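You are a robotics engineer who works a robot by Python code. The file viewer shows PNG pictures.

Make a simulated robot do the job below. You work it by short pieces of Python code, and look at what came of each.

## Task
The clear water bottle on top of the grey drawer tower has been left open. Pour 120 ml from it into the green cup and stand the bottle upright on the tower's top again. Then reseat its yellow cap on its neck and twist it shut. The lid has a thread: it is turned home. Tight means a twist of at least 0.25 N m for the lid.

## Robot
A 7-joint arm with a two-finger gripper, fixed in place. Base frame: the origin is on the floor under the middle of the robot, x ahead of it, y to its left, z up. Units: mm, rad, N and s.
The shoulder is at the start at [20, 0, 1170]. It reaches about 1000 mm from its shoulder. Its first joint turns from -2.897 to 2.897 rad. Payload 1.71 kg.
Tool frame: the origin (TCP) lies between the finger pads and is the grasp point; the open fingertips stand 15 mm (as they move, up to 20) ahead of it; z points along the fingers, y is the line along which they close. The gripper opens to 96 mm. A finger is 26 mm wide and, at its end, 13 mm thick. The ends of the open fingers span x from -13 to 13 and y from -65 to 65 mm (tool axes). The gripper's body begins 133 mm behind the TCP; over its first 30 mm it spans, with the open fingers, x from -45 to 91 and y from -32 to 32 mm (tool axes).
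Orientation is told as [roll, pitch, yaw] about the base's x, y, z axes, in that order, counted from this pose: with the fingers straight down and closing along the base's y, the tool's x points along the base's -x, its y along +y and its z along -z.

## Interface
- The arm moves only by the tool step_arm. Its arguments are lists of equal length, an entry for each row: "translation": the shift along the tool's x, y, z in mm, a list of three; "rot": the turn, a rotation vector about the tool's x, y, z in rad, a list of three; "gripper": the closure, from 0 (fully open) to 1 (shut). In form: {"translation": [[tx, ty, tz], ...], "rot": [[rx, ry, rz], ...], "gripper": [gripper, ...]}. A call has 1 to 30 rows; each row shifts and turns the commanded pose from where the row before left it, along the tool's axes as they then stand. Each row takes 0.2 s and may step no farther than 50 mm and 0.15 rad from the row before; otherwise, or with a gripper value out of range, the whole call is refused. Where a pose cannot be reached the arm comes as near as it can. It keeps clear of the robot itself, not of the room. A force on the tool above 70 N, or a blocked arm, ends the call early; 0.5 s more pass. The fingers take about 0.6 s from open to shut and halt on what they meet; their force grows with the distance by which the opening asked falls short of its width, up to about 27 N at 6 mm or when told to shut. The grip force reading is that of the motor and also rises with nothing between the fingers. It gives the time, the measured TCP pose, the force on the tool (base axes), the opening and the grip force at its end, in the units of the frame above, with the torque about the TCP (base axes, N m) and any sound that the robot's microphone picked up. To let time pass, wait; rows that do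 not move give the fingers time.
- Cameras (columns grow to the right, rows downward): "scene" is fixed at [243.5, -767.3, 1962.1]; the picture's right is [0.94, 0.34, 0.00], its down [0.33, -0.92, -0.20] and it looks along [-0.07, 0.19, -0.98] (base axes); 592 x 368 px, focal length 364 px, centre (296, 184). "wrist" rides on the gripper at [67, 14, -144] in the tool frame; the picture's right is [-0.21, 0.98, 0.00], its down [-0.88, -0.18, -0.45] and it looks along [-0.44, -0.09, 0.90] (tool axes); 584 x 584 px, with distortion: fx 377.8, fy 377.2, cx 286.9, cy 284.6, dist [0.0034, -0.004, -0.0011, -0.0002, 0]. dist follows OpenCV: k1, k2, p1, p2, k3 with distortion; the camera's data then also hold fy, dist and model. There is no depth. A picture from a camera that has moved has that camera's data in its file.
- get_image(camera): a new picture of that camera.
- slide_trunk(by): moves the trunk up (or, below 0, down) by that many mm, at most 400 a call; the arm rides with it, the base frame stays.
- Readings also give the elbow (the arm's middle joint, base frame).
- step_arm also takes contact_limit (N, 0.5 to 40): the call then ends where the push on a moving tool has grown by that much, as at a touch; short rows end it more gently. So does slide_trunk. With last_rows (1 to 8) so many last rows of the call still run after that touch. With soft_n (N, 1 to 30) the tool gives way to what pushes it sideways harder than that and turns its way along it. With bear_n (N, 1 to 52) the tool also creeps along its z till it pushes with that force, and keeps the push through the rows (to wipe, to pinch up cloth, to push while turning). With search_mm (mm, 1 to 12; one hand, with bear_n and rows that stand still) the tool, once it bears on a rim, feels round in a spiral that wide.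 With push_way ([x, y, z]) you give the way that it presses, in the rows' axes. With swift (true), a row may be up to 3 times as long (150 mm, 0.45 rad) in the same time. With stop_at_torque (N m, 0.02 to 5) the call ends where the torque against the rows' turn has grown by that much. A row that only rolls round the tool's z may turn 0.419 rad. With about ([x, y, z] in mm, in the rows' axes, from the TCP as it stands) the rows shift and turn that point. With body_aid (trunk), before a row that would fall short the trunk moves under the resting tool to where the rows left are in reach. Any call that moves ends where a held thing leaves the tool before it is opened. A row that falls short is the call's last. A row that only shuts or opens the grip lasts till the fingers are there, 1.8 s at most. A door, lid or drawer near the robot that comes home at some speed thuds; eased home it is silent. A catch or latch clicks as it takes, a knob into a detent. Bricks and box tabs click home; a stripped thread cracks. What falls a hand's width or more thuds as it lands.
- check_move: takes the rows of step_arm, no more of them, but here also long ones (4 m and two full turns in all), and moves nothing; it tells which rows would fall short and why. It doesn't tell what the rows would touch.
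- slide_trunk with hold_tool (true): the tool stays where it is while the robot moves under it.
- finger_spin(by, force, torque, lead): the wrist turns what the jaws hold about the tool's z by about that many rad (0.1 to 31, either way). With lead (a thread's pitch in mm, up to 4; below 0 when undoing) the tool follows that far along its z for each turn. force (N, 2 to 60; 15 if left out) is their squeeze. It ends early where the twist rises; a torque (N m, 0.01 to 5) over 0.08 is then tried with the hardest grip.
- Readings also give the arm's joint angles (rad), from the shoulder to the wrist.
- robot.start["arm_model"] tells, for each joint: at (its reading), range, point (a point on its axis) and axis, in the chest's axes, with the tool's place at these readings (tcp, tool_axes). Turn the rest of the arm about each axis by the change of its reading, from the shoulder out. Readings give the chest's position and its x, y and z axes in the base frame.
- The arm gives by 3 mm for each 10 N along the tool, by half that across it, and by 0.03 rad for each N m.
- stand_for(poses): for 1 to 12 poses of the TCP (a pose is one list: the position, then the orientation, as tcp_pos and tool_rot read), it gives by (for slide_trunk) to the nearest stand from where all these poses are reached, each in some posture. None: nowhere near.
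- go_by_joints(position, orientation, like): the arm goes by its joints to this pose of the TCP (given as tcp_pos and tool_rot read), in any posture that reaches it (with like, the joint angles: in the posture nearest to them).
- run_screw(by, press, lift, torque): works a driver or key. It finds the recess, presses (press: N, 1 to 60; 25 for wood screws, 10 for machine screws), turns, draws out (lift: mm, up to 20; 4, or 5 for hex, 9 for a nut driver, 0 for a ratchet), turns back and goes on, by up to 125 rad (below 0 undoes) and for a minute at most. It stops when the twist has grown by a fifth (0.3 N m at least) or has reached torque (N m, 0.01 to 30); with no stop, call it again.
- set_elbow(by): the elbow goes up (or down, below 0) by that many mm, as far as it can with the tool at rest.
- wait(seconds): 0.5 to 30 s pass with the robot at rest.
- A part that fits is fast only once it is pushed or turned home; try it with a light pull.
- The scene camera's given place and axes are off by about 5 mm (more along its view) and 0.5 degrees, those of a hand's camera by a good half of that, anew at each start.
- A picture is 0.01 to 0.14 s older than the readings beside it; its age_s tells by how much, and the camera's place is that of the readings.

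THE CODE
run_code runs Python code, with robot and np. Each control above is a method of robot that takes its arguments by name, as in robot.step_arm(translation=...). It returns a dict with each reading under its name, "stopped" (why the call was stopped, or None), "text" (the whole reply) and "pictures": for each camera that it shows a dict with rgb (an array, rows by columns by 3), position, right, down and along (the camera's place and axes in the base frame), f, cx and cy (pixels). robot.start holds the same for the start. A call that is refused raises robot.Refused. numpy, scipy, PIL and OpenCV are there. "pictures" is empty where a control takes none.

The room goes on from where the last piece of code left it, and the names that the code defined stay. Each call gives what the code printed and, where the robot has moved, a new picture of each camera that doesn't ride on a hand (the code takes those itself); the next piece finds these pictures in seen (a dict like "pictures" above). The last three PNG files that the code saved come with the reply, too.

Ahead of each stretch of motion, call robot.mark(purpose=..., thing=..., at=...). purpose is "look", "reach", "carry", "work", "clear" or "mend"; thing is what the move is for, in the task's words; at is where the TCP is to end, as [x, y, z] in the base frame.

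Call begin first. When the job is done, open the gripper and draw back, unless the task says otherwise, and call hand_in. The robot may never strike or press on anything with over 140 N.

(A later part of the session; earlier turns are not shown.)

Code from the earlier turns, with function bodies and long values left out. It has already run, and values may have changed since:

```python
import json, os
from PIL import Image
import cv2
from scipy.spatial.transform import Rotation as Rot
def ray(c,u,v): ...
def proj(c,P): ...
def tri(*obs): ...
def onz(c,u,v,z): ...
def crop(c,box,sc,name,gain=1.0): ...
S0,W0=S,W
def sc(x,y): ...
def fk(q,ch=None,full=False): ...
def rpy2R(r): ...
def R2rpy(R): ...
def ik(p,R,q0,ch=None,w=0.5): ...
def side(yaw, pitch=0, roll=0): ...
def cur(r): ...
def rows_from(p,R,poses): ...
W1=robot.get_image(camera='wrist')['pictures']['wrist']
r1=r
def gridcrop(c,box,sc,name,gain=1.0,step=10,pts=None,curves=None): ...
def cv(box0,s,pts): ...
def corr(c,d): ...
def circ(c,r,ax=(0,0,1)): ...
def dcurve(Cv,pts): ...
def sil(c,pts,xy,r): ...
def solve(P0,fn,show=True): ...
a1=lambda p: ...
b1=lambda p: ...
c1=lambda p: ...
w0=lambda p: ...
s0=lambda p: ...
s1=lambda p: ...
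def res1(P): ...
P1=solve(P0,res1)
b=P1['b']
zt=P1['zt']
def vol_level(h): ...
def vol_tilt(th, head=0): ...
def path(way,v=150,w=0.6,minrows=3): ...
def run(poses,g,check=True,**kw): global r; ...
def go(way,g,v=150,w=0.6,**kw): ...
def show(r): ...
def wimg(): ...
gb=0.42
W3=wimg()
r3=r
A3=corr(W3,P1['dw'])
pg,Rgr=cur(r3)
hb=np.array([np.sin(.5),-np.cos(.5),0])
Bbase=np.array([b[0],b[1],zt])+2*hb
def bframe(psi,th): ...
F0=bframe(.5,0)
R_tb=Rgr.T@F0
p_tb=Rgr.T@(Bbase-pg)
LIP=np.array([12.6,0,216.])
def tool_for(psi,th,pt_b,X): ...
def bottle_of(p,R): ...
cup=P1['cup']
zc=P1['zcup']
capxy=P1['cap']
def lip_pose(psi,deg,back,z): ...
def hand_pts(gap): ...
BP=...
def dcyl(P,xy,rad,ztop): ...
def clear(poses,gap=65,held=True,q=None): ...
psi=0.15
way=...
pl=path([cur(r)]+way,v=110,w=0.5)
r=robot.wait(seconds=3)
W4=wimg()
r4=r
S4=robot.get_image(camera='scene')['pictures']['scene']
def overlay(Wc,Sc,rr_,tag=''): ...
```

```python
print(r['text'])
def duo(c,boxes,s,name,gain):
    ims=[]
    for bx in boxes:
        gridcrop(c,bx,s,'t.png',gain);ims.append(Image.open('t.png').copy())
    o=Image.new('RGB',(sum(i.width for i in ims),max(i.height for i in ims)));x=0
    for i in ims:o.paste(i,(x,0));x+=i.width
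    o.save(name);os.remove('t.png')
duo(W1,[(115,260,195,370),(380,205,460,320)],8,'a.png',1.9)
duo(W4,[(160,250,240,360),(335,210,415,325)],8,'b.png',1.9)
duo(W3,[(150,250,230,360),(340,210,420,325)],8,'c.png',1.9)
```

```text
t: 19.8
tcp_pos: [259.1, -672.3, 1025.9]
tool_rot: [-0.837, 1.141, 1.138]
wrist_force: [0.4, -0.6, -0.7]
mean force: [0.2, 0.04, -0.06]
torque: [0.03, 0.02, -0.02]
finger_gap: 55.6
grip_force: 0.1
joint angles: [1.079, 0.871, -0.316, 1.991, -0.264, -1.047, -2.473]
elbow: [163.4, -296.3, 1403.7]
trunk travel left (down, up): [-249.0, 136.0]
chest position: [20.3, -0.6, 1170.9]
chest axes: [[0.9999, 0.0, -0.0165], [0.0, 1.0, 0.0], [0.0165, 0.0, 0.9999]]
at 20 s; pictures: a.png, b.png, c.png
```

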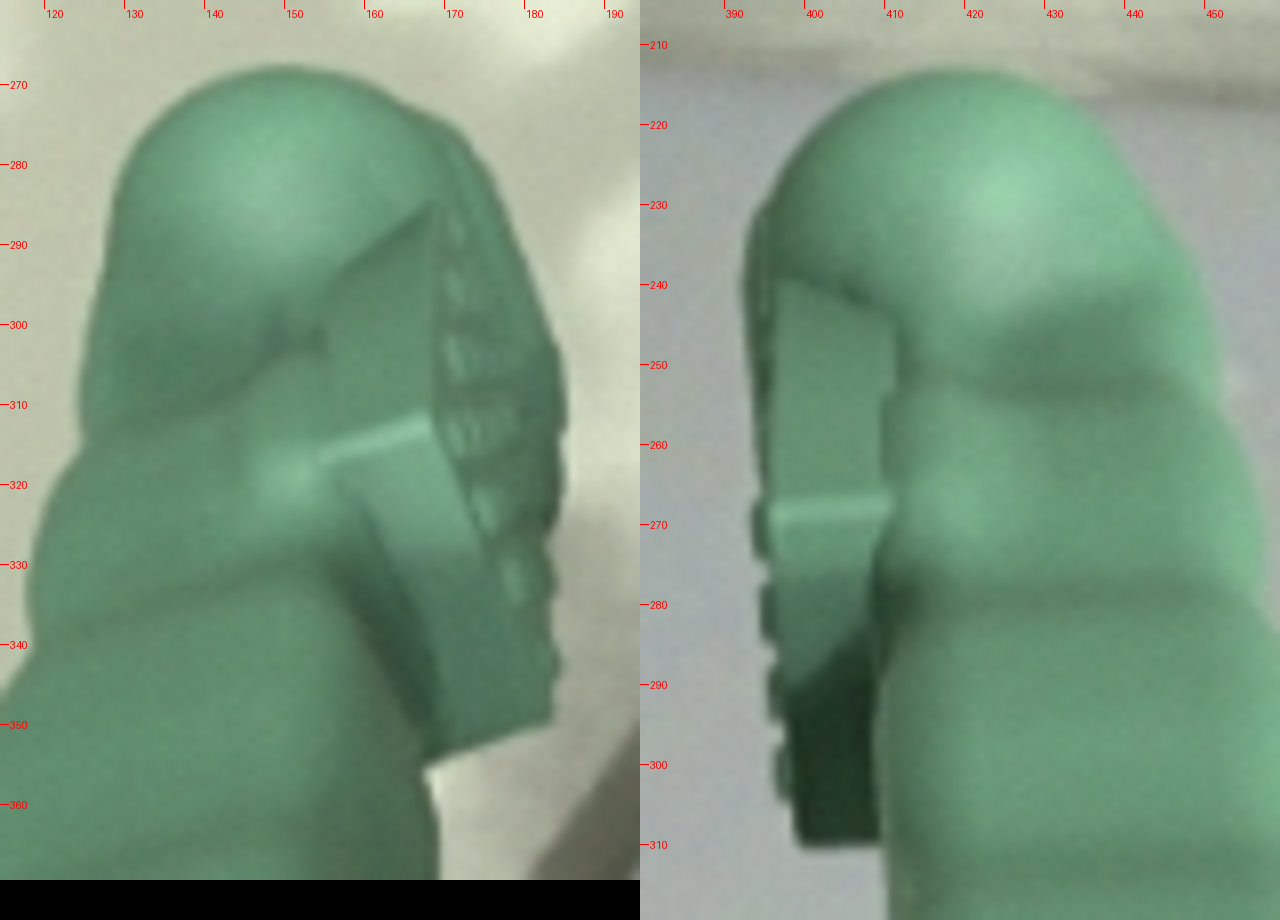

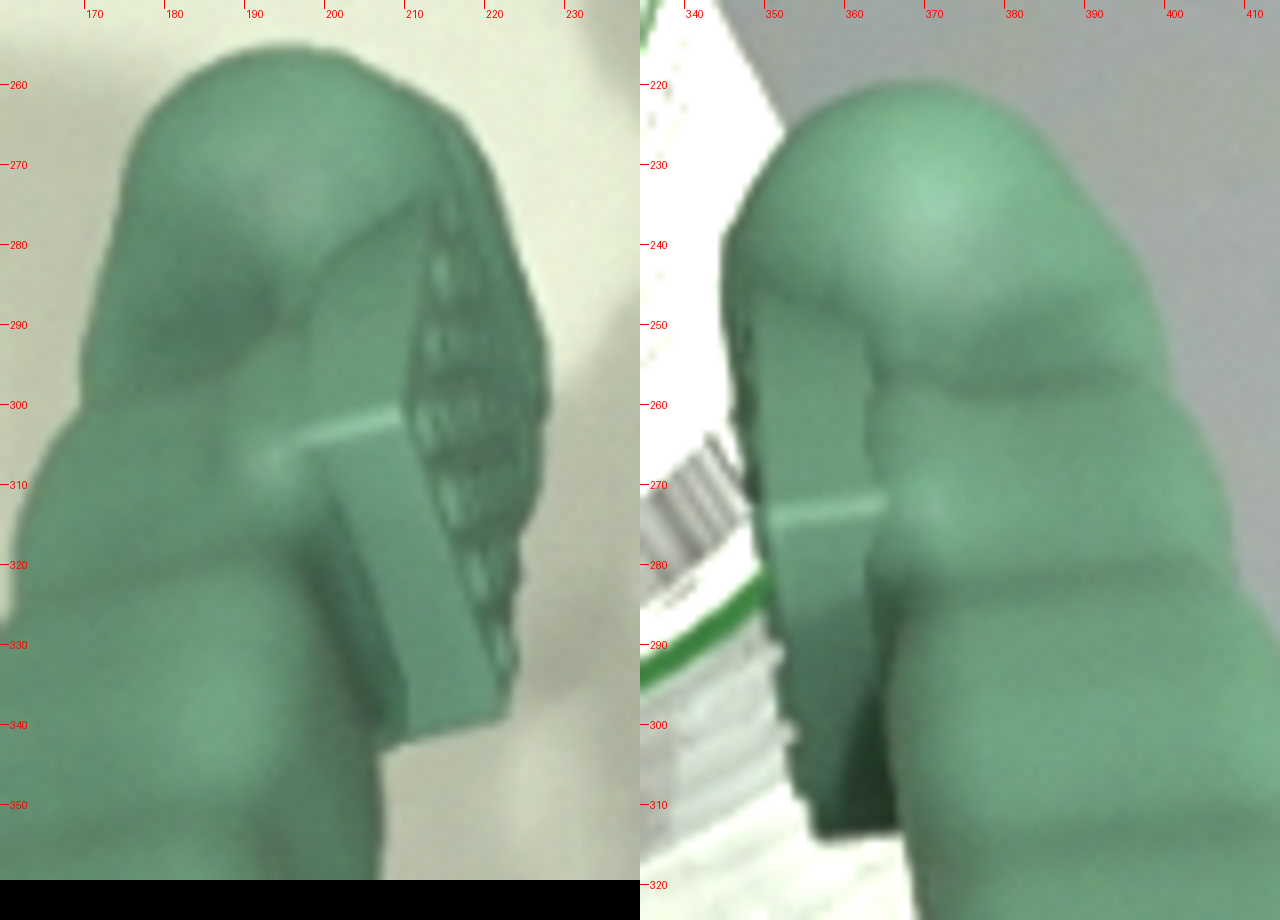

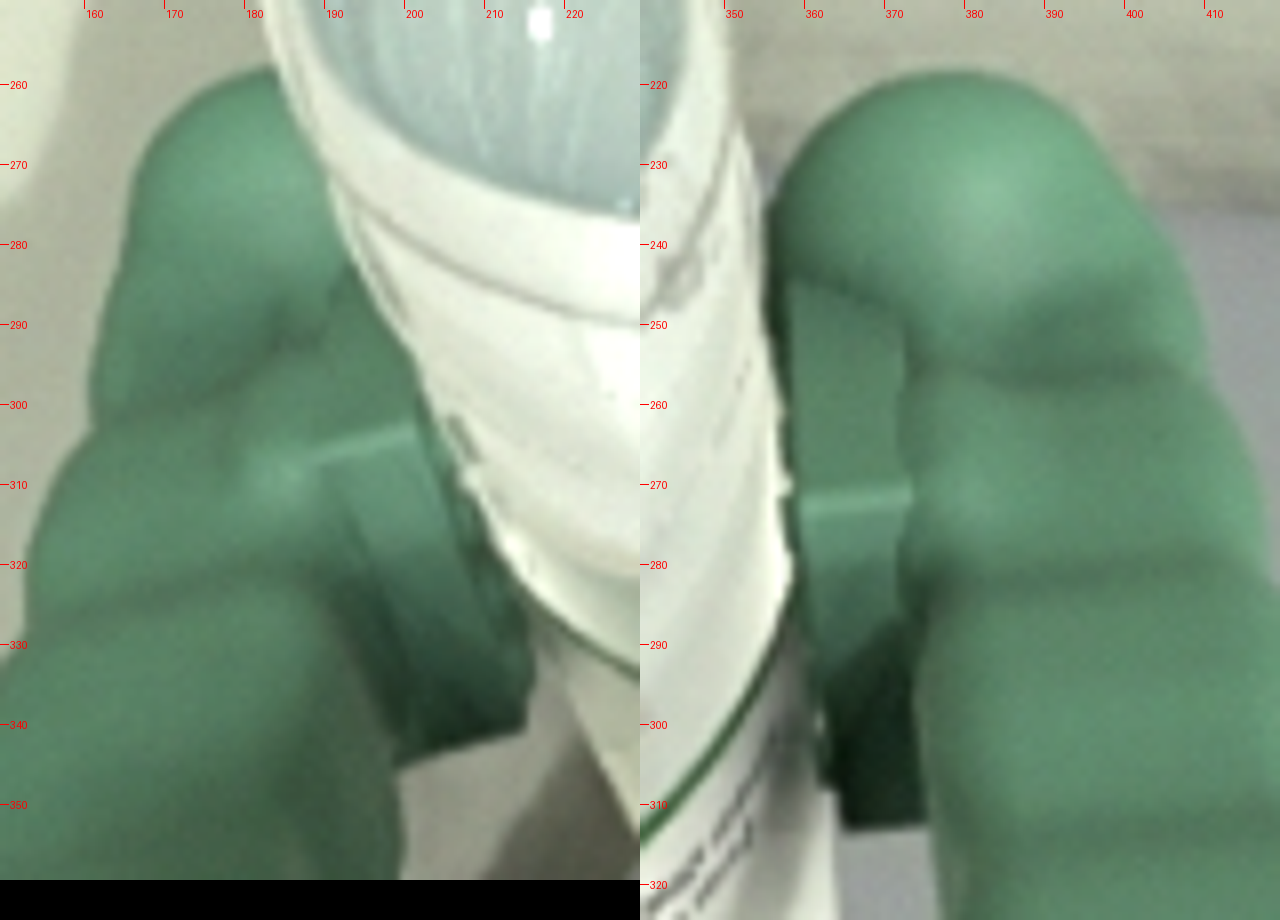

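```python
def toolcam(c,rr_,dw):
    p,R=cur(rr_);A=corr(c,dw);o=dict(A);o['position']=R.T@(A['position']-p)
    for k in ('right','down','along'): o[k]=R.T@A[k]
    return o
def mirtri(c,pl_,pr_):
    o1,d1=ray(c,*pl_);o2,d2=ray(c,*pr_);m=np.array([1,-1,1]);o1=o1*m;d1=d1*m
    A=np.zeros((3,3));bb=np.zeros(3)
    for o,d in ((o1,d1),(o2,d2)): M=np.eye(3)-np.outer(d,d);A+=M;bb+=M@o
    P=np.linalg.solve(A,bb);return P.round(1),round(np.linalg.norm(M@(P-o2)),1)
for nm,c,rr_,bl,br,pts in (('96',W1,r1,(115,260),(380,205),[((433,205),(778,277)),((430,422),(772,516)),((552,720),(797,848)),((290,66),(965,68))]),
                     ('55',W4,r4,(160,250),(335,210),[((424,195),(752,287)),((400,412),(768,518)),((507,715),(816,840)),((285,44),(915,78))]),
                     ('65',W3,r3,(150,250),(340,210),[((415,432),(800,505)),((523,730),(843,830))])):
    for dw in (P1['dw'],np.zeros(6)):
        T=toolcam(c,rr_,dw)
        print(nm,[mirtri(T,cv(bl,8,[a])[0],cv(br,8,[(b_[0]-640,b_[1])])[0]) for a,b_ in pts])
A4=corr(W4,P1['dw'])
gridcrop(W4,(160,50,390,355),4,'a.png',1.2,step=20,curves=[proj(A4,circ([*b,z_],r_))[::3] for z_,r_ in ((P1['zlip'],12.6),(P1['zring'],15.8),(P1['zw'],P1['rw']),(P1['zl1'],P1['rb']),(P1['zl0'],P1['rb']),(zt+3,29.8))])
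```

```text
96 [(array([ 7.7, 46. , -2.6]), np.float64(0.1)), (array([  6.9,  39.7, -25.5]), np.float64(0.1)), (array([ -8.7,  39.2, -26.6]), np.float64(0.0)), (array([ 6.7, 63.6, 25.4]), np.float64(0.1))]
96 [(array([10.1, 45.3, -9.9]), np.float64(0.3)), (array([  9.1,  39.2, -32.1]), np.float64(0.1)), (array([ -6.5,  38.8, -32.7]), np.float64(0.1)), (array([ 9.1, 62.3, 17.1]), np.float64(0.2))]
55 [(array([ 13.1,  25.6, -10.2]), np.float64(0.2)), (array([ 12.3,  22.9, -31.6]), np.float64(0.1)), (array([ -2.6,  22.8, -31.7]), np.float64(0.0)), (array([13.3, 37.8, 14.1]), np.float64(0.0))]
55 [(array([ 15.5,  25.2, -17.6]), np.float64(0.3)), (array([ 14.7,  22.6, -38.3]), np.float64(0.0)), (array([ -0.3,  22.6, -38. ]), np.float64(0.1)), (array([15.7, 37. ,  5.8]), np.float64(0.2))]
65 [(array([  8.6,  28.5, -19.4]), np.float64(0.1)), (array([ -7.8,  28.4, -19.6]), np.float64(0.1))]
65 [(array([ 11. ,  28.1, -26.2]), np.float64(0.2)), (array([ -5.5,  28.1, -25.9]), np.float64(0.2))]
at 20 s; pictures: a.png
```

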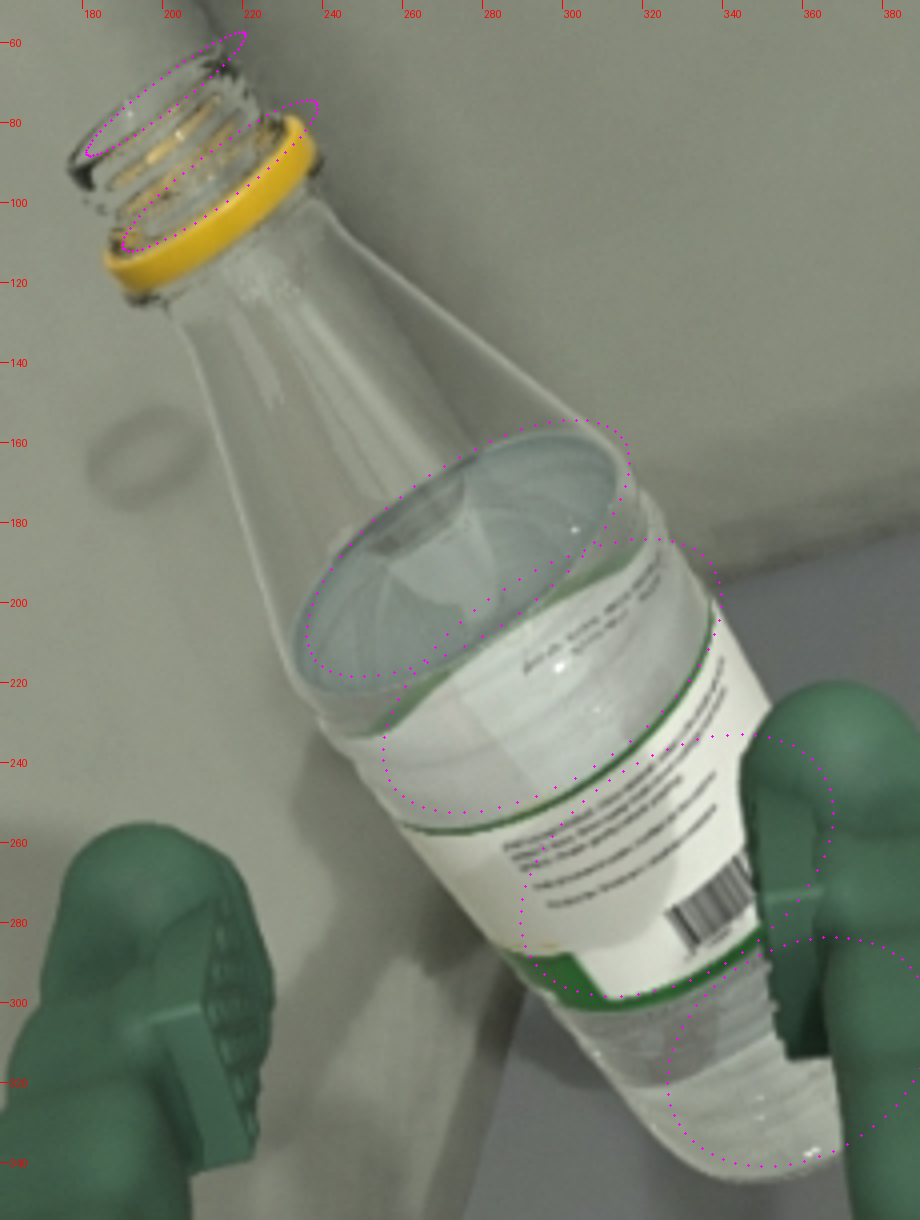

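```python
a4=lambda p:cv((160,50),4,p)
O4=dict(lip=a4([(68,165),(100,115),(150,76),(200,48),(222,45)]),ring=a4([(108,258),(135,264),(190,243),(245,204),(285,160),(293,125)]),
 water=a4([(295,655),(315,598),(370,535),(440,478),(510,443),(570,435),(610,455),(615,500),(570,565),(490,630),(410,675),(340,692)]),
 labtop=a4([(403,822),(450,829),(520,815),(590,775),(660,712),(705,645)]),labbot=a4([(560,1003),(610,1013),(680,997),(740,962)]))
def res4(P):
    A=corr(W4,P1['dw']);bb=P['b']
    C=lambda z,r_,k:dcurve(proj(A,circ([bb[0],bb[1],z+P['dz']],r_)),O4[k])
    return dict(a=C(P1['zlip'],P1['rlip'],'lip'),b=C(P1['zring'],P1['rring'],'ring'),c=C(P['zw'],P1['rw'],'water'),d=C(P1['zl1'],P1['rb'],'labtop'),e=C(P1['zl0'],P1['rb'],'labbot'))
P4=solve(dict(b=b,dz=0,zw=P1['zw']),res4)
def shift(Sa,Sb,box):
    f=lambda S_:cv2.resize(cv2.cvtColor(S_['rgb'],cv2.COLOR_RGB2GRAY)[box[1]:box[3],box[0]:box[2]].astype(np.float32),None,fx=10,fy=10,interpolation=cv2.INTER_CUBIC)
    hp=lambda I:I-cv2.GaussianBlur(I,(0,0),20)
    A_,B_=hp(f(Sa)),hp(f(Sb));m=cv2.matchTemplate(B_,A_[40:-40,40:-40],cv2.TM_CCOEFF_NORMED);_,mx,_,l=cv2.minMaxLoc(m);return (np.array(l)-40)/10,mx
sh,mx=shift(S0,S4,(296,251,334,288));print(sh,mx)
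sC=corr(S0,P1['ds']);print(onz(sC,314.5+sh[0],268.8+sh[1],1030)-onz(sC,314.5,268.8,1030))
```

```text
b [ 303.7 -763.6] +- [0.4 0.4]
dz 0.2 +- 0.2
zw 1014.6 +- 0.3
{'a': 1.69, 'b': 1.9, 'c': 1.03, 'd': 0.51, 'e': 0.27}
[ 0.4 -1. ] 0.7208887934684753
[0.138 2.636 0.   ]
at 20 s; pictures: none, as the robot has not moved
```

```python
b=np.array([303.2,-764.0])
Rg=side(0.47,0.25);hb=np.array([np.sin(.47),-np.cos(.47),0])
G=np.array([b[0],b[1],964.])+4*hb
pl=path([cur(r),(G-68*Rg[:,2]+[0,0,10],Rg),(G,Rg)],v=100,w=0.5)
for p_,R_ in pl:
    H=hand_pts(96)@R_.T+p_;print(p_.round(),'cup %.0f'%dcyl(H,cup,37,zc),'bottle %.0f'%dcyl(H,b,32.3,1090),'cap %.0f'%dcyl(H,capxy,16,zt+14))
```

```text
[ 260. -675. 1022.] cup 54 bottle 53 cap 135
[ 262. -680. 1016.] cup 46 bottle 51 cap 129
[ 266. -688. 1007.] cup 38 bottle 46 cap 118
[ 270. -698.  999.] cup 31 bottle 39 cap 108
[ 276. -710.  990.] cup 26 bottle 31 cap 102
[ 282. -724.  982.] cup 24 bottle 23 cap 92
[ 289. -738.  975.] cup 22 bottle 19 cap 81
[ 296. -751.  970.] cup 21 bottle 18 cap 73
[ 302. -761.  966.] cup 21 bottle 17 cap 69
[ 305. -768.  964.] cup 20 bottle 15 cap 67
at 20 s; pictures: none, as the robot has not moved
```

```python
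robot.mark(purpose='mend',thing='clear water bottle',at=G.round().tolist())
run(pl,0);show(r)
W5=wimg();r5=r
def bover(Wc,name,bb=None,dz=0):
    bb=b if bb is None else bb
    A=corr(Wc,P1['dw'])
    gridcrop(Wc,(0,0,584,584),2,name,1.2,step=50,curves=[proj(A,circ([*bb,z_+dz],r_))[::3] for z_,r_ in ((P1['zw'],P1['rw']),(P1['zl1'],P1['rb']),(P1['zl0'],P1['rb']),(zt+3,29.8))])
bover(W5,'a.png')
```

```text
{'t': 22.0, 'stopped': None, 'tcp_pos': [305.9, -767.8, 963.7], 'tool_rot': [0.009, 1.323, 2.056], 'wrist_force': [0.7, -0.8, 0.8], 'torque': [0.01, -0.03, -0.03], 'finger_gap': 95.5, 'grip_force': 0.0, 'joint angles': [0.991, 1.178, -0.468, 1.55, -0.223, -0.944, -2.594], 'elbow': [215.0, -331.9, 1292.0]}
at 22 s; pictures: scene, a.png
```

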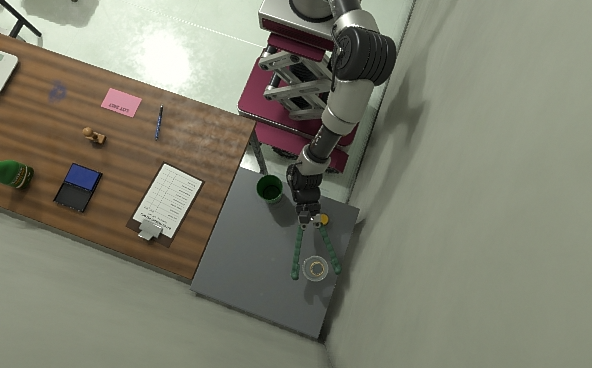

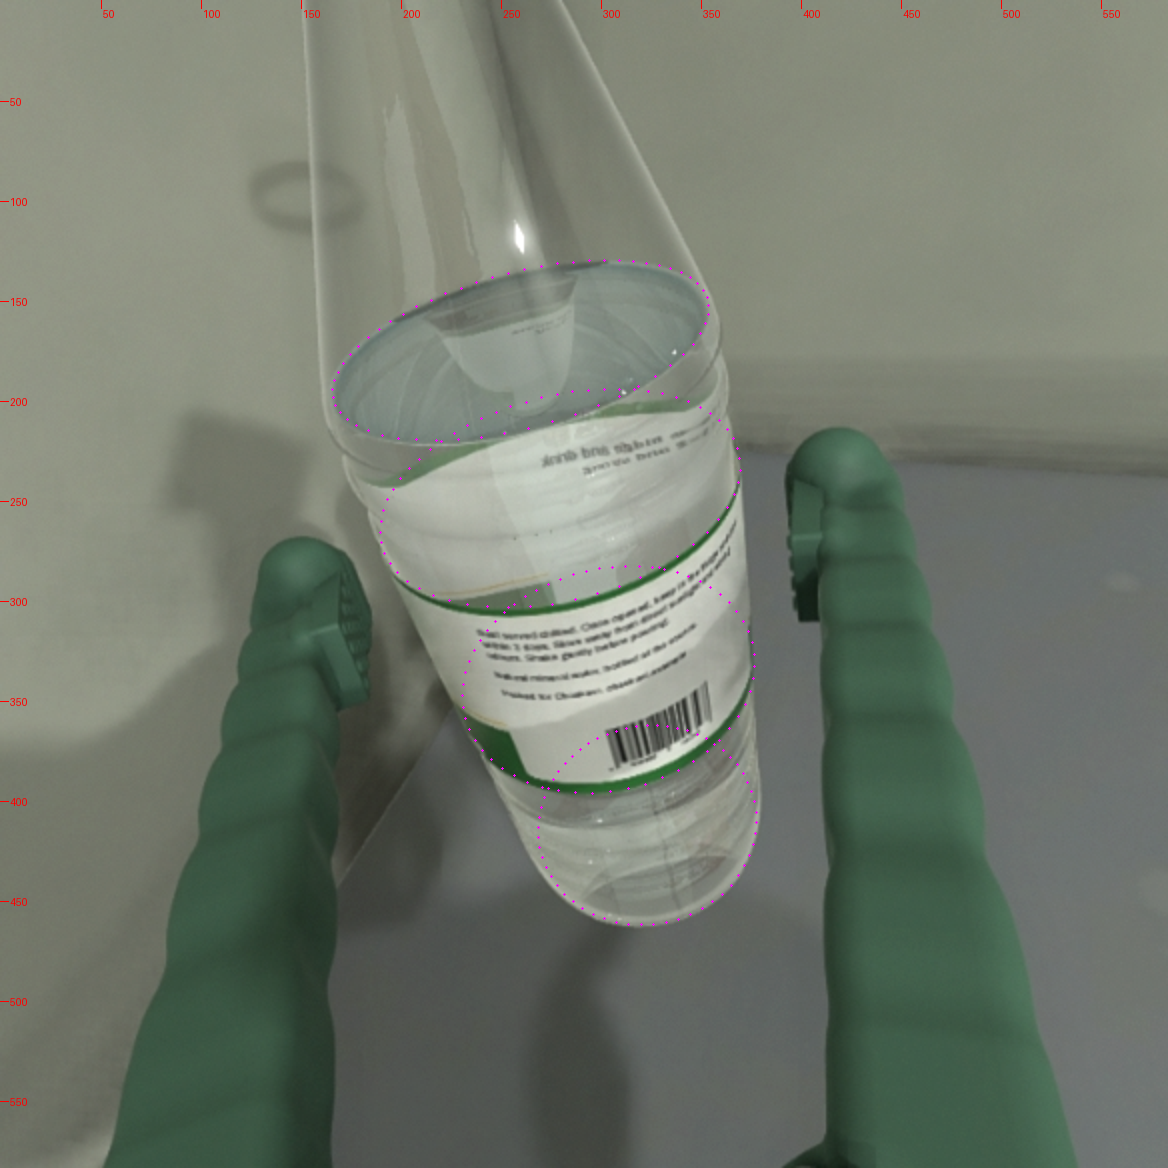

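```python
r=robot.step_arm(translation=[[0,0,0]]*4,rot=[[0,0,0]]*4,gripper=[0.2,0.33,1,1]);show(r)
W6=wimg();r6=r;bover(W6,'a.png')
p_,R_=cur(r)
robot.mark(purpose='carry',thing='clear water bottle',at=(p_+[0,0,8]).round().tolist())
run([(p_+[0,0,d],R_) for d in (1,3,5.5,8,8,8,8,8)],1);show(r)
W7=wimg();r7=r;bover(W7,'b.png',dz=cur(r7)[0][2]-p_[2])
```

```text
{'t': 23.6, 'stopped': None, 'tcp_pos': [305.9, -767.4, 963.4], 'tool_rot': [0.009, 1.32, 2.047], 'wrist_force': [-0.3, -0.9, 0.1], 'mean force': [-0.6, -0.25, 0.14], 'torque': [0.0, -0.03, -0.01], 'finger_gap': 65.2, 'grip_force': 24.2, 'joint angles': [0.988, 1.176, -0.469, 1.553, -0.216, -0.937, -2.595], 'elbow': [217.0, -332.5, 1292.7]}
{'t': 25.3, 'stopped': None, 'tcp_pos': [305.5, -769.0, 970.5], 'tool_rot': [0.011, 1.319, 2.049], 'wrist_force': [0.2, 0.8, -3.9], 'mean force': [-0.36, -0.06, -3.97], 'torque': [0.02, -0.04, -0.01], 'finger_gap': 65.2, 'grip_force': 24.2, 'joint angles': [0.988, 1.164, -0.473, 1.555, -0.227, -0.929, -2.588], 'elbow': [217.0, -328.5, 1295.8]}
at 25 s; pictures: scene, a.png, b.png
```

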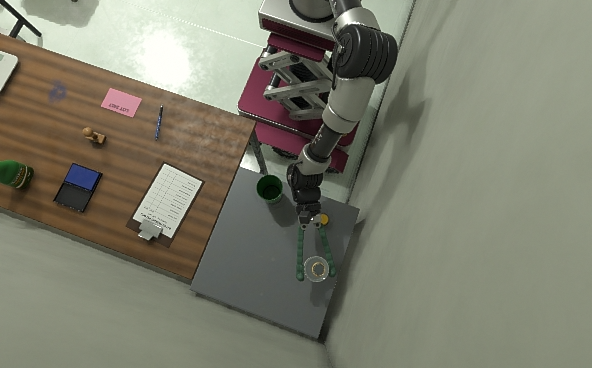

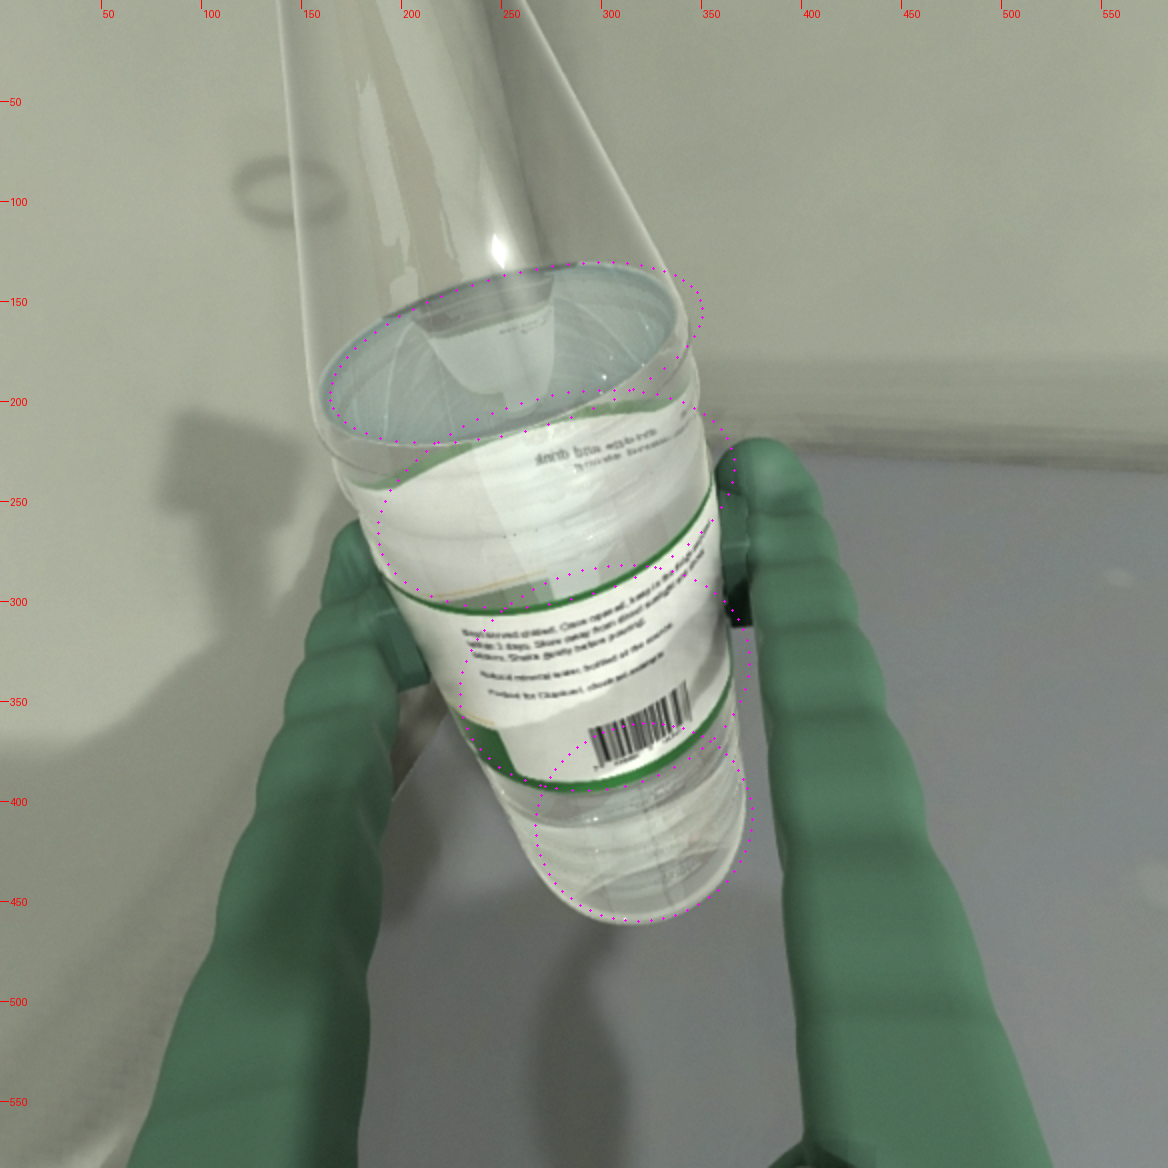

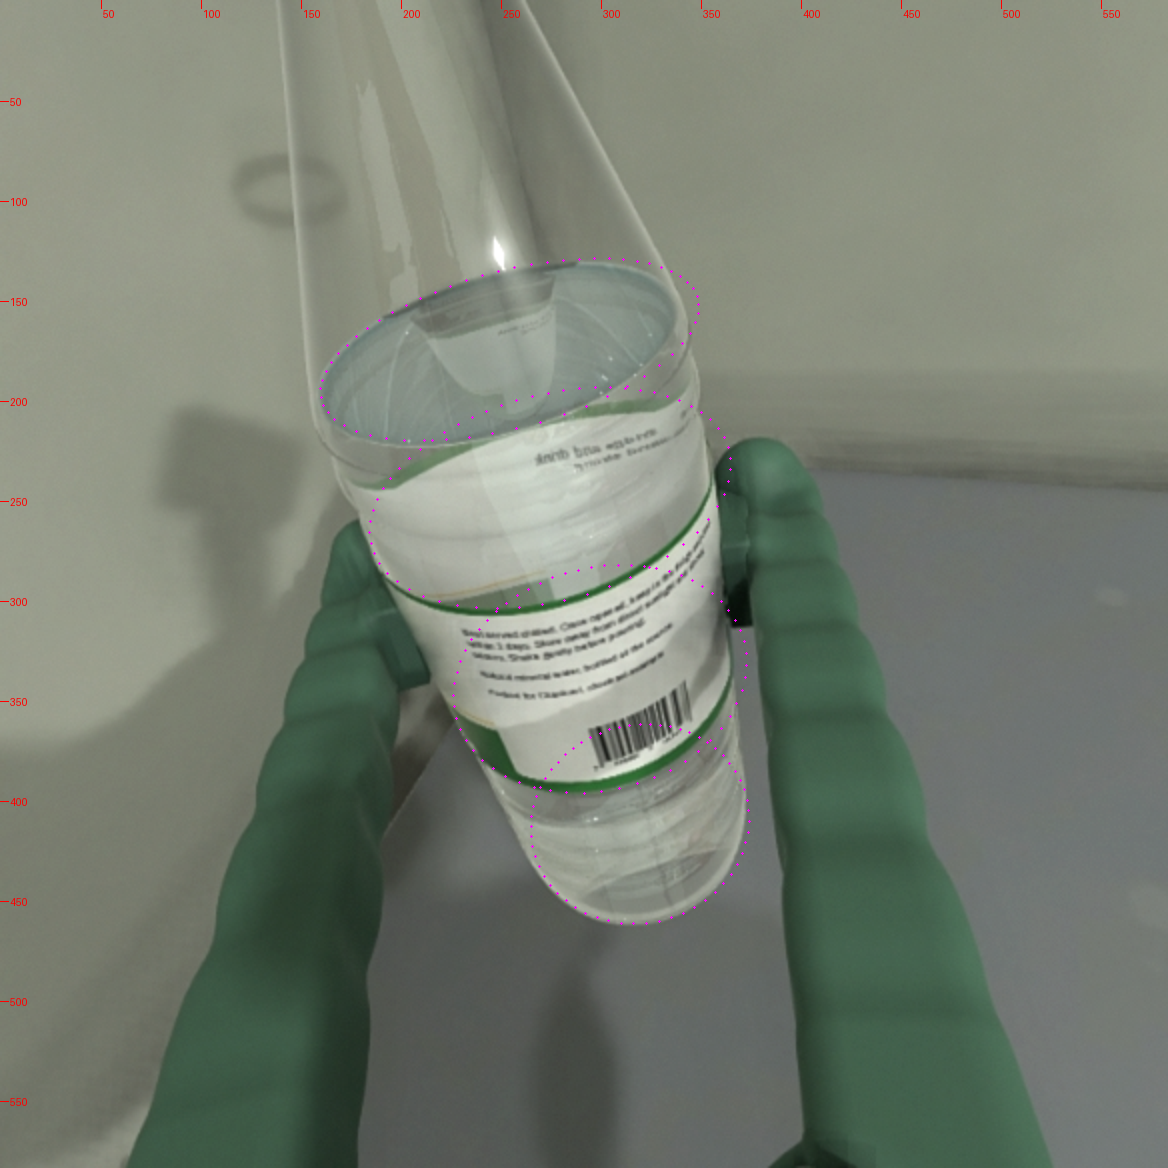

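```python
r=robot.wait(seconds=3);show(r);up0=r
W8=wimg();r8=r
def lshift(Wa,Wb,box=(235,305,360,395)):
    f=lambda S_:cv2.resize(cv2.cvtColor(S_['rgb'],cv2.COLOR_RGB2GRAY)[box[1]:box[3],box[0]:box[2]].astype(np.float32),None,fx=5,fy=5,interpolation=cv2.INTER_CUBIC)
    hp=lambda I:I-cv2.GaussianBlur(I,(0,0),15)
    A_,B_=hp(f(Wa)),hp(f(Wb));m=cv2.matchTemplate(B_,A_[60:-60,60:-60],cv2.TM_CCOEFF_NORMED);_,mx,_,l=cv2.minMaxLoc(m);return (np.array(l)-60)/5,round(mx,2)
print(lshift(W6,W7),lshift(W7,W8))
gridcrop(W8,(130,0,370,250),4,'a.png',1.2,step=20)
gridcrop(W8,(170,230,400,480),4,'b.png',1.2,step=20)
```

```text
{'t': 28.3, 'stopped': None, 'tcp_pos': [305.6, -768.9, 970.5], 'tool_rot': [0.011, 1.319, 2.049], 'wrist_force': [-0.3, 0.1, -3.7], 'mean force': [0.21, 0.06, -4.15], 'torque': [-0.07, 0.0, -0.03], 'finger_gap': 65.2, 'grip_force': 24.3, 'joint angles': [0.988, 1.164, -0.473, 1.555, -0.227, -0.929, -2.588], 'elbow': [217.0, -328.5, 1295.8]}
(array([0., 0.]), 1.0) (array([0., 0.]), 1.0)
at 28 s; pictures: scene, a.png, b.png
```

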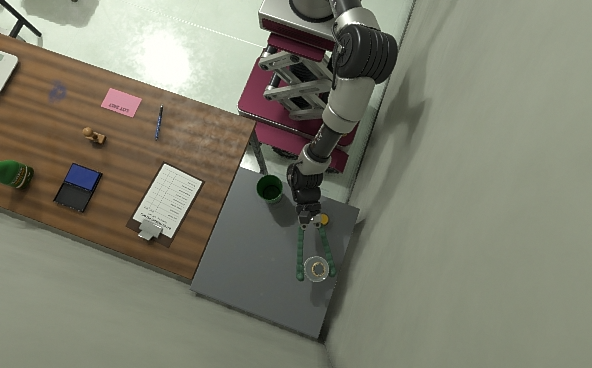

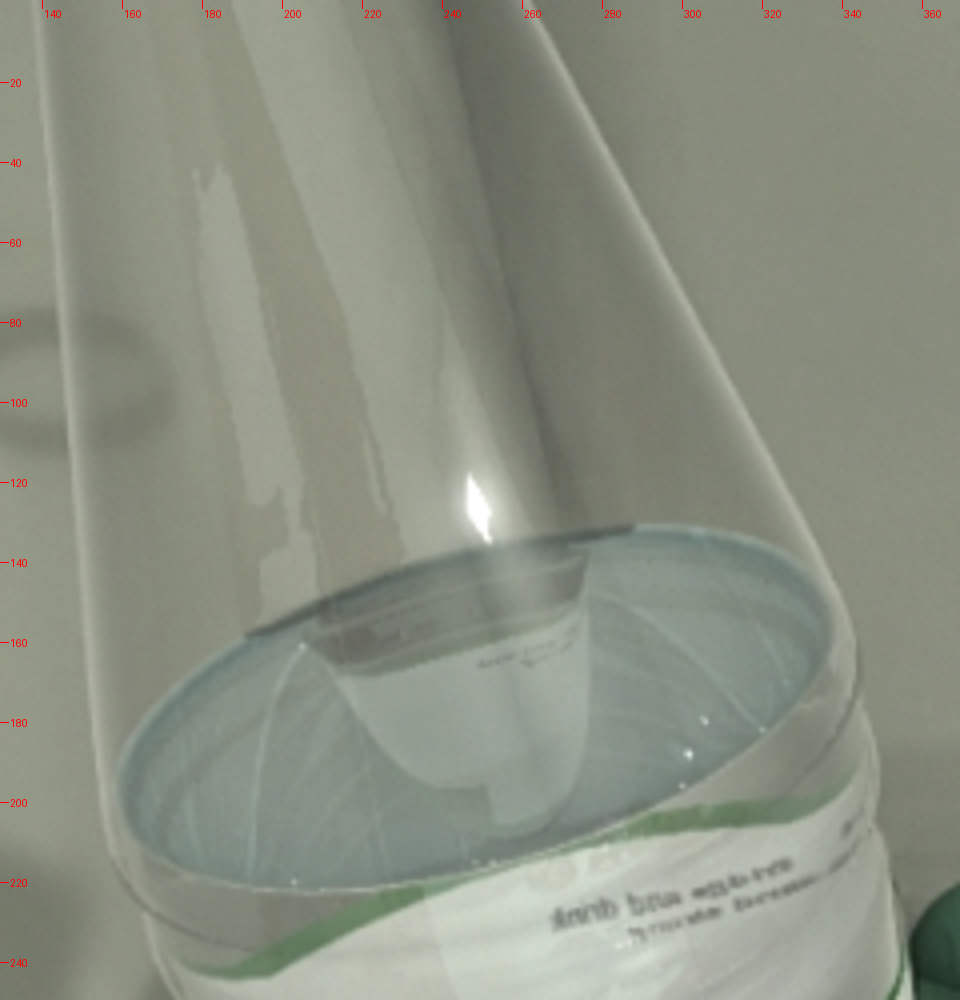

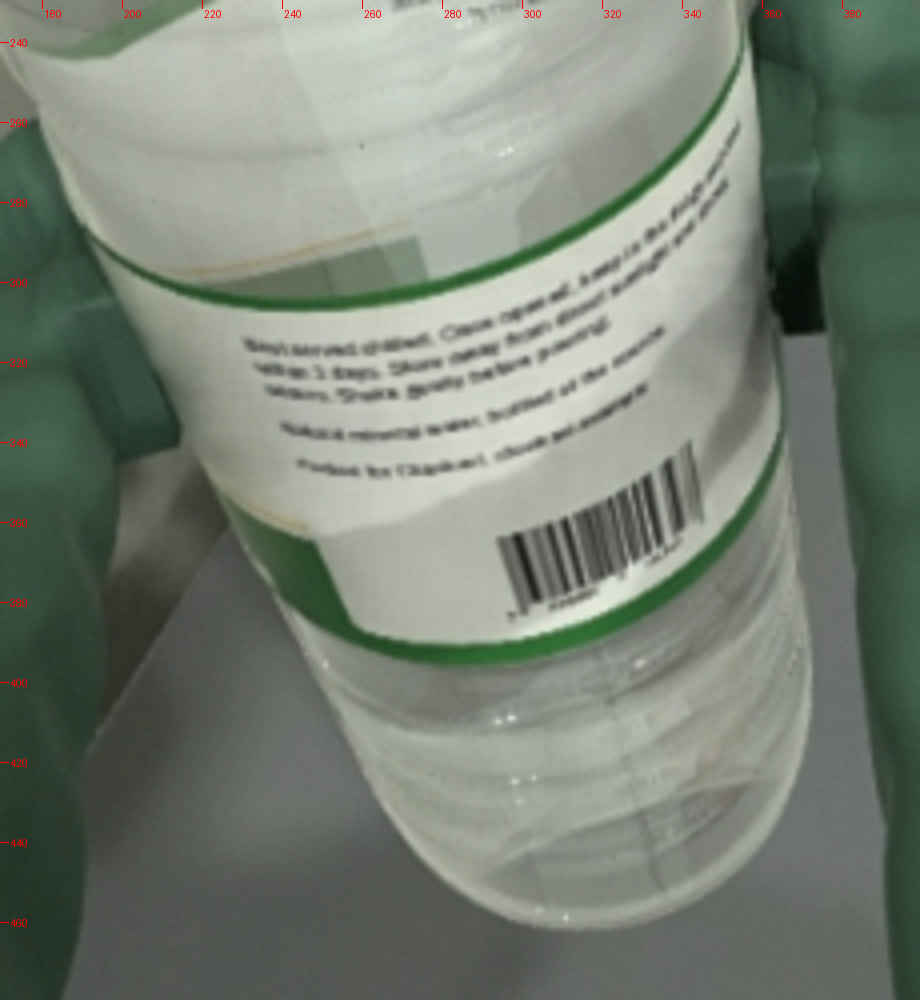

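```python
a8=lambda p:cv((130,0),4,p);b8=lambda p:cv((170,230),4,p)
O8=dict(water=a8([(118,790),(140,730),(200,668),(400,570),(480,545),(660,524),(740,537),(805,575),(833,630),(800,710),(720,772),(600,832),(460,876),(330,890),(220,882),(145,847)]),
 labtop=b8([(95,232),(150,268),(220,291),(300,299),(400,287),(500,255),(590,208),(670,145),(725,75)]),
 labbot=b8([(300,612),(350,643),(420,662),(490,664),(570,648),(650,612),(720,555),(770,490)]),
 body=b8([(100,268),(150,365),(200,458),(752,80),(760,180),(783,380)]),
 base=b8([(450,880),(520,918),(590,931),(660,920),(730,885),(780,825)]))
def res8(P):
    o=res1(P);p,R=cur(r8);A=corr(W8,P['dw'])
    ax=np.array([P['ax'][0]*1e-3,P['ax'][1]*1e-3,1]);ax/=np.linalg.norm(ax);base=np.array(P['base']);zt_=P['zt']
    C=lambda h,r_,k,a=ax:dcurve(proj(A,circ(base+h*ax,r_,a)),O8[k])
    o['w8']=C(P['zw']-zt_,P['rw'],'water',np.array([0,0,1.]));o['lt8']=C(P['zl1']-zt_,P['rb'],'labtop');o['lb8']=C(P['zl0']-zt_,P['rb'],'labbot');o['b8']=0.3*C(3,P['rb']-2.5,'base')
    s_=[]
    for u,v in O8['body']:
        o_,d=ray(A,u,v);n=np.cross(d,ax);n/=np.linalg.norm(n);s_.append((abs(n@(base-o_))-P['rb'])*2)
    o['s8']=np.array(s_)
    o['y0']=np.array([(R.T@(base+91*ax-p))[1]])*0.7
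    o['z0']=np.array([base[2]-zt_-(cur(r8)[0][2]-cur(r6)[0][2])])*0.7
    return o
P8=solve({**P1,'ax':[0,0],'base':[305,-765,880]},res8)
```

```text
ds [ 1.3 -0.  -3.7  6.1  6.5 -0.3] +- [ 7.1  7.5 10.7  7.5  7.1  7.8]
dw [-0.6 -3.3  2.3 -1.7  3.4  8.7] +- [1.2 1.3 2.8 2.9 3.5 4. ]
zt 872.8 +- 3.4
b [ 301.5 -766.9] +- [2.  2.4]
cap [ 284.6 -622. ] +- [2.  1.2]
cup [ 111.7 -600.2] +- [1.6 1.3]
zlip 1090.9 +- 2.2
rlip 12.5 +- 0.4
zring 1079.8 +- 2.2
rring 15.8 +- 0.4
zw 1017.0 +- 2.3
rw 29.3 +- 0.4
zl1 988.8 +- 2.4
zl0 938.7 +- 2.7
rb 31.9 +- 0.4
hc 13.6 +- 1.6
rc 15.9 +- 0.4
zcup 976.7 +- 2.4
rcup 36.9 +- 0.3
rcupb 27.6 +- 1.0
sa [ 229.2 -629.1] +- [1.8 1.5]
sb [ 343.5 -653.8] +- [2.7 1.7]
tip [59.3  7.5] +- [1.8 2.8]
ax [ 17.8 -17.4] +- [5.7 6.8]
base [ 304.2 -763.1  879. ] +- [1.6 1.6 2.9]
{'ps': 0.23, 'pw': 0.5, 'lip': 0.58, 'ring': 0.39, 'water': 0.4, 'labtop': 0.5, 'labbot': 0.5, 'body': 0.63, 'base': 0.18, 'ct1': 0.24, 'cb1': 0.25, 'ct0': 0.25, 'cb0': 0.5, 'cS': 0.54, 'cup0': 0.29, 'cup1': 0.22, 'cupS': 0.26, 'cupb': 0.47, 'bodyS': 0.4, 'ringS': 0.89, 'sa': 0.14, 'sb': 0.19, 'tip1': 0.73, 'tip-1': 0.77, 'w8': 0.94, 'lt8': 1.0, 'lb8': 0.46, 'b8': 0.33, 's8': 0.51, 'y0': 1.45, 'z0': 0.66}
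at 28 s; pictures: none, as the robot has not moved
```

```python
pg,Rgr=cur(r8);zt=872.7;cup=np.array([112.1,-600.6]);zc=976.5
axw=np.array([0.012,-0.013,1]);axw/=np.linalg.norm(axw)
F0=Rot.from_rotvec(np.cross([0,0,1],axw)).as_matrix()@bframe(.47,0)
R_tb=Rgr.T@F0;p_tb=Rgr.T@(np.array([304.7,-763.6,879.5])-pg);LIP=np.array([12.6,0,217.])
print(p_tb+91*R_tb[:,2])
psi=0.15
way=[(pg+[-2,3,22],Rgr),tool_for(.37,np.radians(13),[0,0,110],[268,-698,1029]),lip_pose(.2,48,42,1085),lip_pose(psi,69,10,1014)]
pl=path([cur(r)]+way,v=90,w=0.45);print(len(pl));clear(pl)
clear([lip_pose(psi,d,10,z) for d,z in ((76,1001),(84,996))])
```

```text
[-0.903 -2.027 -3.474]
24
[ 305. -769.  976.] tilt 1 hand-cup 28 bot-cup 183 bot-cap 94 bot z 11 xmax 361 [ 0.98  1.16 -0.48  1.56 -0.23 -0.92 -2.6 ] [ 218. -329. 1300.]
[ 305. -768.  983.] tilt 1 hand-cup 34 bot-cup 182 bot-cap 93 bot z 19 xmax 360 [ 0.98  1.14 -0.48  1.57 -0.23 -0.92 -2.59] [ 218. -327. 1306.]
[ 304. -767.  991.] tilt 1 hand-cup 39 bot-cup 180 bot-cap 93 bot z 26 xmax 359 [ 0.98  1.13 -0.48  1.58 -0.24 -0.91 -2.59] [ 217. -324. 1313.]
[ 302. -764.  995.] tilt 1 hand-cup 42 bot-cup 177 bot-cap 90 bot z 31 xmax 358 [ 0.98  1.11 -0.49  1.6  -0.25 -0.92 -2.59] [ 216. -322. 1318.]
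[ 298. -757. 1000.] tilt 1 hand-cup 44 bot-cup 171 bot-cap 84 bot z 35 xmax 353 [ 0.98  1.09 -0.48  1.64 -0.24 -0.93 -2.58] [ 215. -320. 1326.]
[ 292. -746. 1004.] tilt 3 hand-cup 42 bot-cup 160 bot-cap 74 bot z 38 xmax 347 [ 0.97  1.07 -0.47  1.69 -0.23 -0.96 -2.57] [ 214. -316. 1335.]
[ 284. -732. 1007.] tilt 6 hand-cup 42 bot-cup 146 bot-cap 61 bot z 41 xmax 338 [ 0.98  1.04 -0.46  1.76 -0.21 -1.   -2.55] [ 211. -312. 1346.]
[ 276. -715. 1009.] tilt 10 hand-cup 42 bot-cup 132 bot-cap 49 bot z 42 xmax 331 [ 0.98  1.01 -0.44  1.83 -0.18 -1.04 -2.53] [ 208. -308. 1356.]
[ 271. -699. 1010.] tilt 13 hand-cup 46 bot-cup 120 bot-cap 40 bot z 42 xmax 327 [ 0.99  0.99 -0.42  1.89 -0.17 -1.08 -2.5 ] [ 204. -305. 1363.]
[ 268. -682. 1010.] tilt 17 hand-cup 54 bot-cup 109 bot-cap 34 bot z 41 xmax 325 [ 0.99  0.97 -0.4   1.96 -0.15 -1.13 -2.47] [ 201. -303. 1370.]
[ 265. -661. 1010.] tilt 22 hand-cup 58 bot-cup 99 bot-cap 30 bot z 41 xmax 327 [ 1.    0.95 -0.37  2.03 -0.13 -1.19 -2.43] [ 198. -300. 1376.]
[ 262. -638. 1010.] tilt 26 hand-cup 60 bot-cup 89 bot-cap 28 bot z 42 xmax 331 [ 1.    0.93 -0.33  2.1  -0.1  -1.25 -2.39] [ 196. -298. 1382.]
[ 260. -617. 1010.] tilt 31 hand-cup 60 bot-cup 82 bot-cap 29 bot z 43 xmax 334 [ 1.01  0.92 -0.3   2.17 -0.07 -1.31 -2.34] [ 193. -297. 1386.]
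[ 258. -598. 1009.] tilt 36 hand-cup 60 bot-cup 77 bot-cap 34 bot z 45 xmax 337 [ 1.02  0.91 -0.26  2.23 -0.05 -1.37 -2.29] [ 190. -297. 1388.]
[ 256. -585. 1009.] tilt 41 hand-cup 61 bot-cup 73 bot-cap 43 bot z 48 xmax 339 [ 1.04  0.91 -0.23  2.27 -0.03 -1.42 -2.23] [ 186. -298. 1389.]
[ 254. -577. 1009.] tilt 46 hand-cup 62 bot-cup 69 bot-cap 50 bot z 51 xmax 341 [ 1.06  0.91 -0.19  2.29 -0.01 -1.46 -2.18] [ 182. -301. 1388.]
[ 252. -576. 1008.] tilt 50 hand-cup 62 bot-cup 64 bot-cap 55 bot z 53 xmax 342 [ 1.08  0.91 -0.17  2.29 -0.   -1.48 -2.12] [ 177. -305. 1387.]
[ 250. -576. 1005.] tilt 54 hand-cup 62 bot-cup 58 bot-cap 56 bot z 54 xmax 342 [ 1.1   0.93 -0.14  2.29 -0.   -1.5  -2.07] [ 172. -311. 1382.]
[ 248. -577. 1000.] tilt 57 hand-cup 62 bot-cup 51 bot-cap 56 bot z 53 xmax 342 [ 1.12  0.95 -0.12  2.28 -0.01 -1.53 -2.02] [ 168. -318. 1375.]
[ 246. -578.  995.] tilt 61 hand-cup 62 bot-cup 43 bot-cap 55 bot z 51 xmax 342 [ 1.15  0.97 -0.11  2.27 -0.01 -1.55 -1.98] [ 163. -325. 1366.]
[ 245. -579.  989.] tilt 64 hand-cup 62 bot-cup 35 bot-cap 53 bot z 49 xmax 341 [ 1.16  0.99 -0.09  2.26 -0.02 -1.57 -1.94] [ 159. -331. 1359.]
[ 244. -581.  985.] tilt 66 hand-cup 62 bot-cup 28 bot-cap 51 bot z 47 xmax 340 [ 1.18  1.01 -0.08  2.25 -0.03 -1.59 -1.91] [ 156. -336. 1352.]
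[ 243. -583.  981.] tilt 68 hand-cup 62 bot-cup 23 bot-cap 49 bot z 46 xmax 340 [ 1.19  1.03 -0.07  2.24 -0.03 -1.6  -1.89] [ 153. -340. 1346.]
[ 243. -585.  979.] tilt 69 hand-cup 62 bot-cup 19 bot-cap 48 bot z 45 xmax 339 [ 1.2   1.04 -0.06  2.23 -0.03 -1.61 -1.88] [ 151. -343. 1343.]
[ 246. -584.  981.] tilt 76 hand-cup 68 bot-cup 13 bot-cap 58 bot z 57 xmax 342 [ 1.29  1.05  0.04  2.22 -0.07 -1.64 -1.85] [ 125. -354. 1338.]
[ 247. -584.  993.] tilt 84 hand-cup 69 bot-cup 13 bot-cap 77 bot z 81 xmax 343 [ 1.33  1.04  0.08  2.23 -0.1  -1.66 -1.75] [ 112. -355. 1342.]
at 28 s; pictures: none, as the robot has not moved
```

```python
robot.mark(purpose='carry',thing='clear water bottle',at=way[-1][0].round().tolist())
run(pl,1);show(r)
if not r['stopped']:
    r=robot.wait(seconds=4);show(r);base69=r
W9=wimg();r9=r;S9=robot.get_image(camera='scene')['pictures']['scene']
print(lshift(W8,W9))
def overlay(Wc,Sc,rr_):
    o,F=bottle_of(*cur(rr_));A=corr(Wc,P8['dw']);s=corr(Sc,P8['ds'])
    cs=[circ(o+F[:,2]*(z_-P8['zt']),r_,F[:,2])[::4] for z_,r_ in ((P8['zlip'],12.6),(P8['zring'],15.8),(P8['zl1'],32),(P8['zl0'],32))]+[circ([*cup,zc],36.7)[::3]]
    gridcrop(Wc,(0,0,584,584),2,'a.png',1.2,step=50,curves=[proj(A,c) for c in cs[2:4]])
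    gridcrop(Sc,(245,145,365,225),9,'b.png',1.5,curves=[proj(s,c)[::2] for c in cs])
    print('tilt',np.degrees(np.arccos(F[2,2])),'lip',o+F@LIP)
overlay(W9,S9,r9)
```

```text
{'t': 33.4, 'stopped': None, 'tcp_pos': [242.3, -585.0, 979.7], 'tool_rot': [-1.483, 0.356, 0.406], 'wrist_force': [0.3, 0.9, -4.5], 'torque': [-0.08, 0.01, -0.03], 'finger_gap': 65.2, 'grip_force': 24.5, 'joint angles': [1.196, 1.031, -0.07, 2.229, -0.044, -1.614, -1.855], 'elbow': [149.9, -340.3, 1340.8]}
{'t': 37.5, 'stopped': None, 'tcp_pos': [242.1, -584.7, 979.8], 'tool_rot': [-1.483, 0.356, 0.406], 'wrist_force': [1.1, -0.2, -4.4], 'mean force': [0.0, -0.07, -4.12], 'torque': [-0.06, 0.03, 0.0], 'finger_gap': 65.2, 'grip_force': 24.1, 'joint angles': [1.196, 1.031, -0.072, 2.231, -0.044, -1.614, -1.855], 'elbow': [149.9, -340.3, 1340.8]}
(array([0., 0.]), 0.98)
tilt 68.89636685218731 lip [ 121.713 -599.947 1015.276]
at 37 s; pictures: scene, a.png, b.png
```

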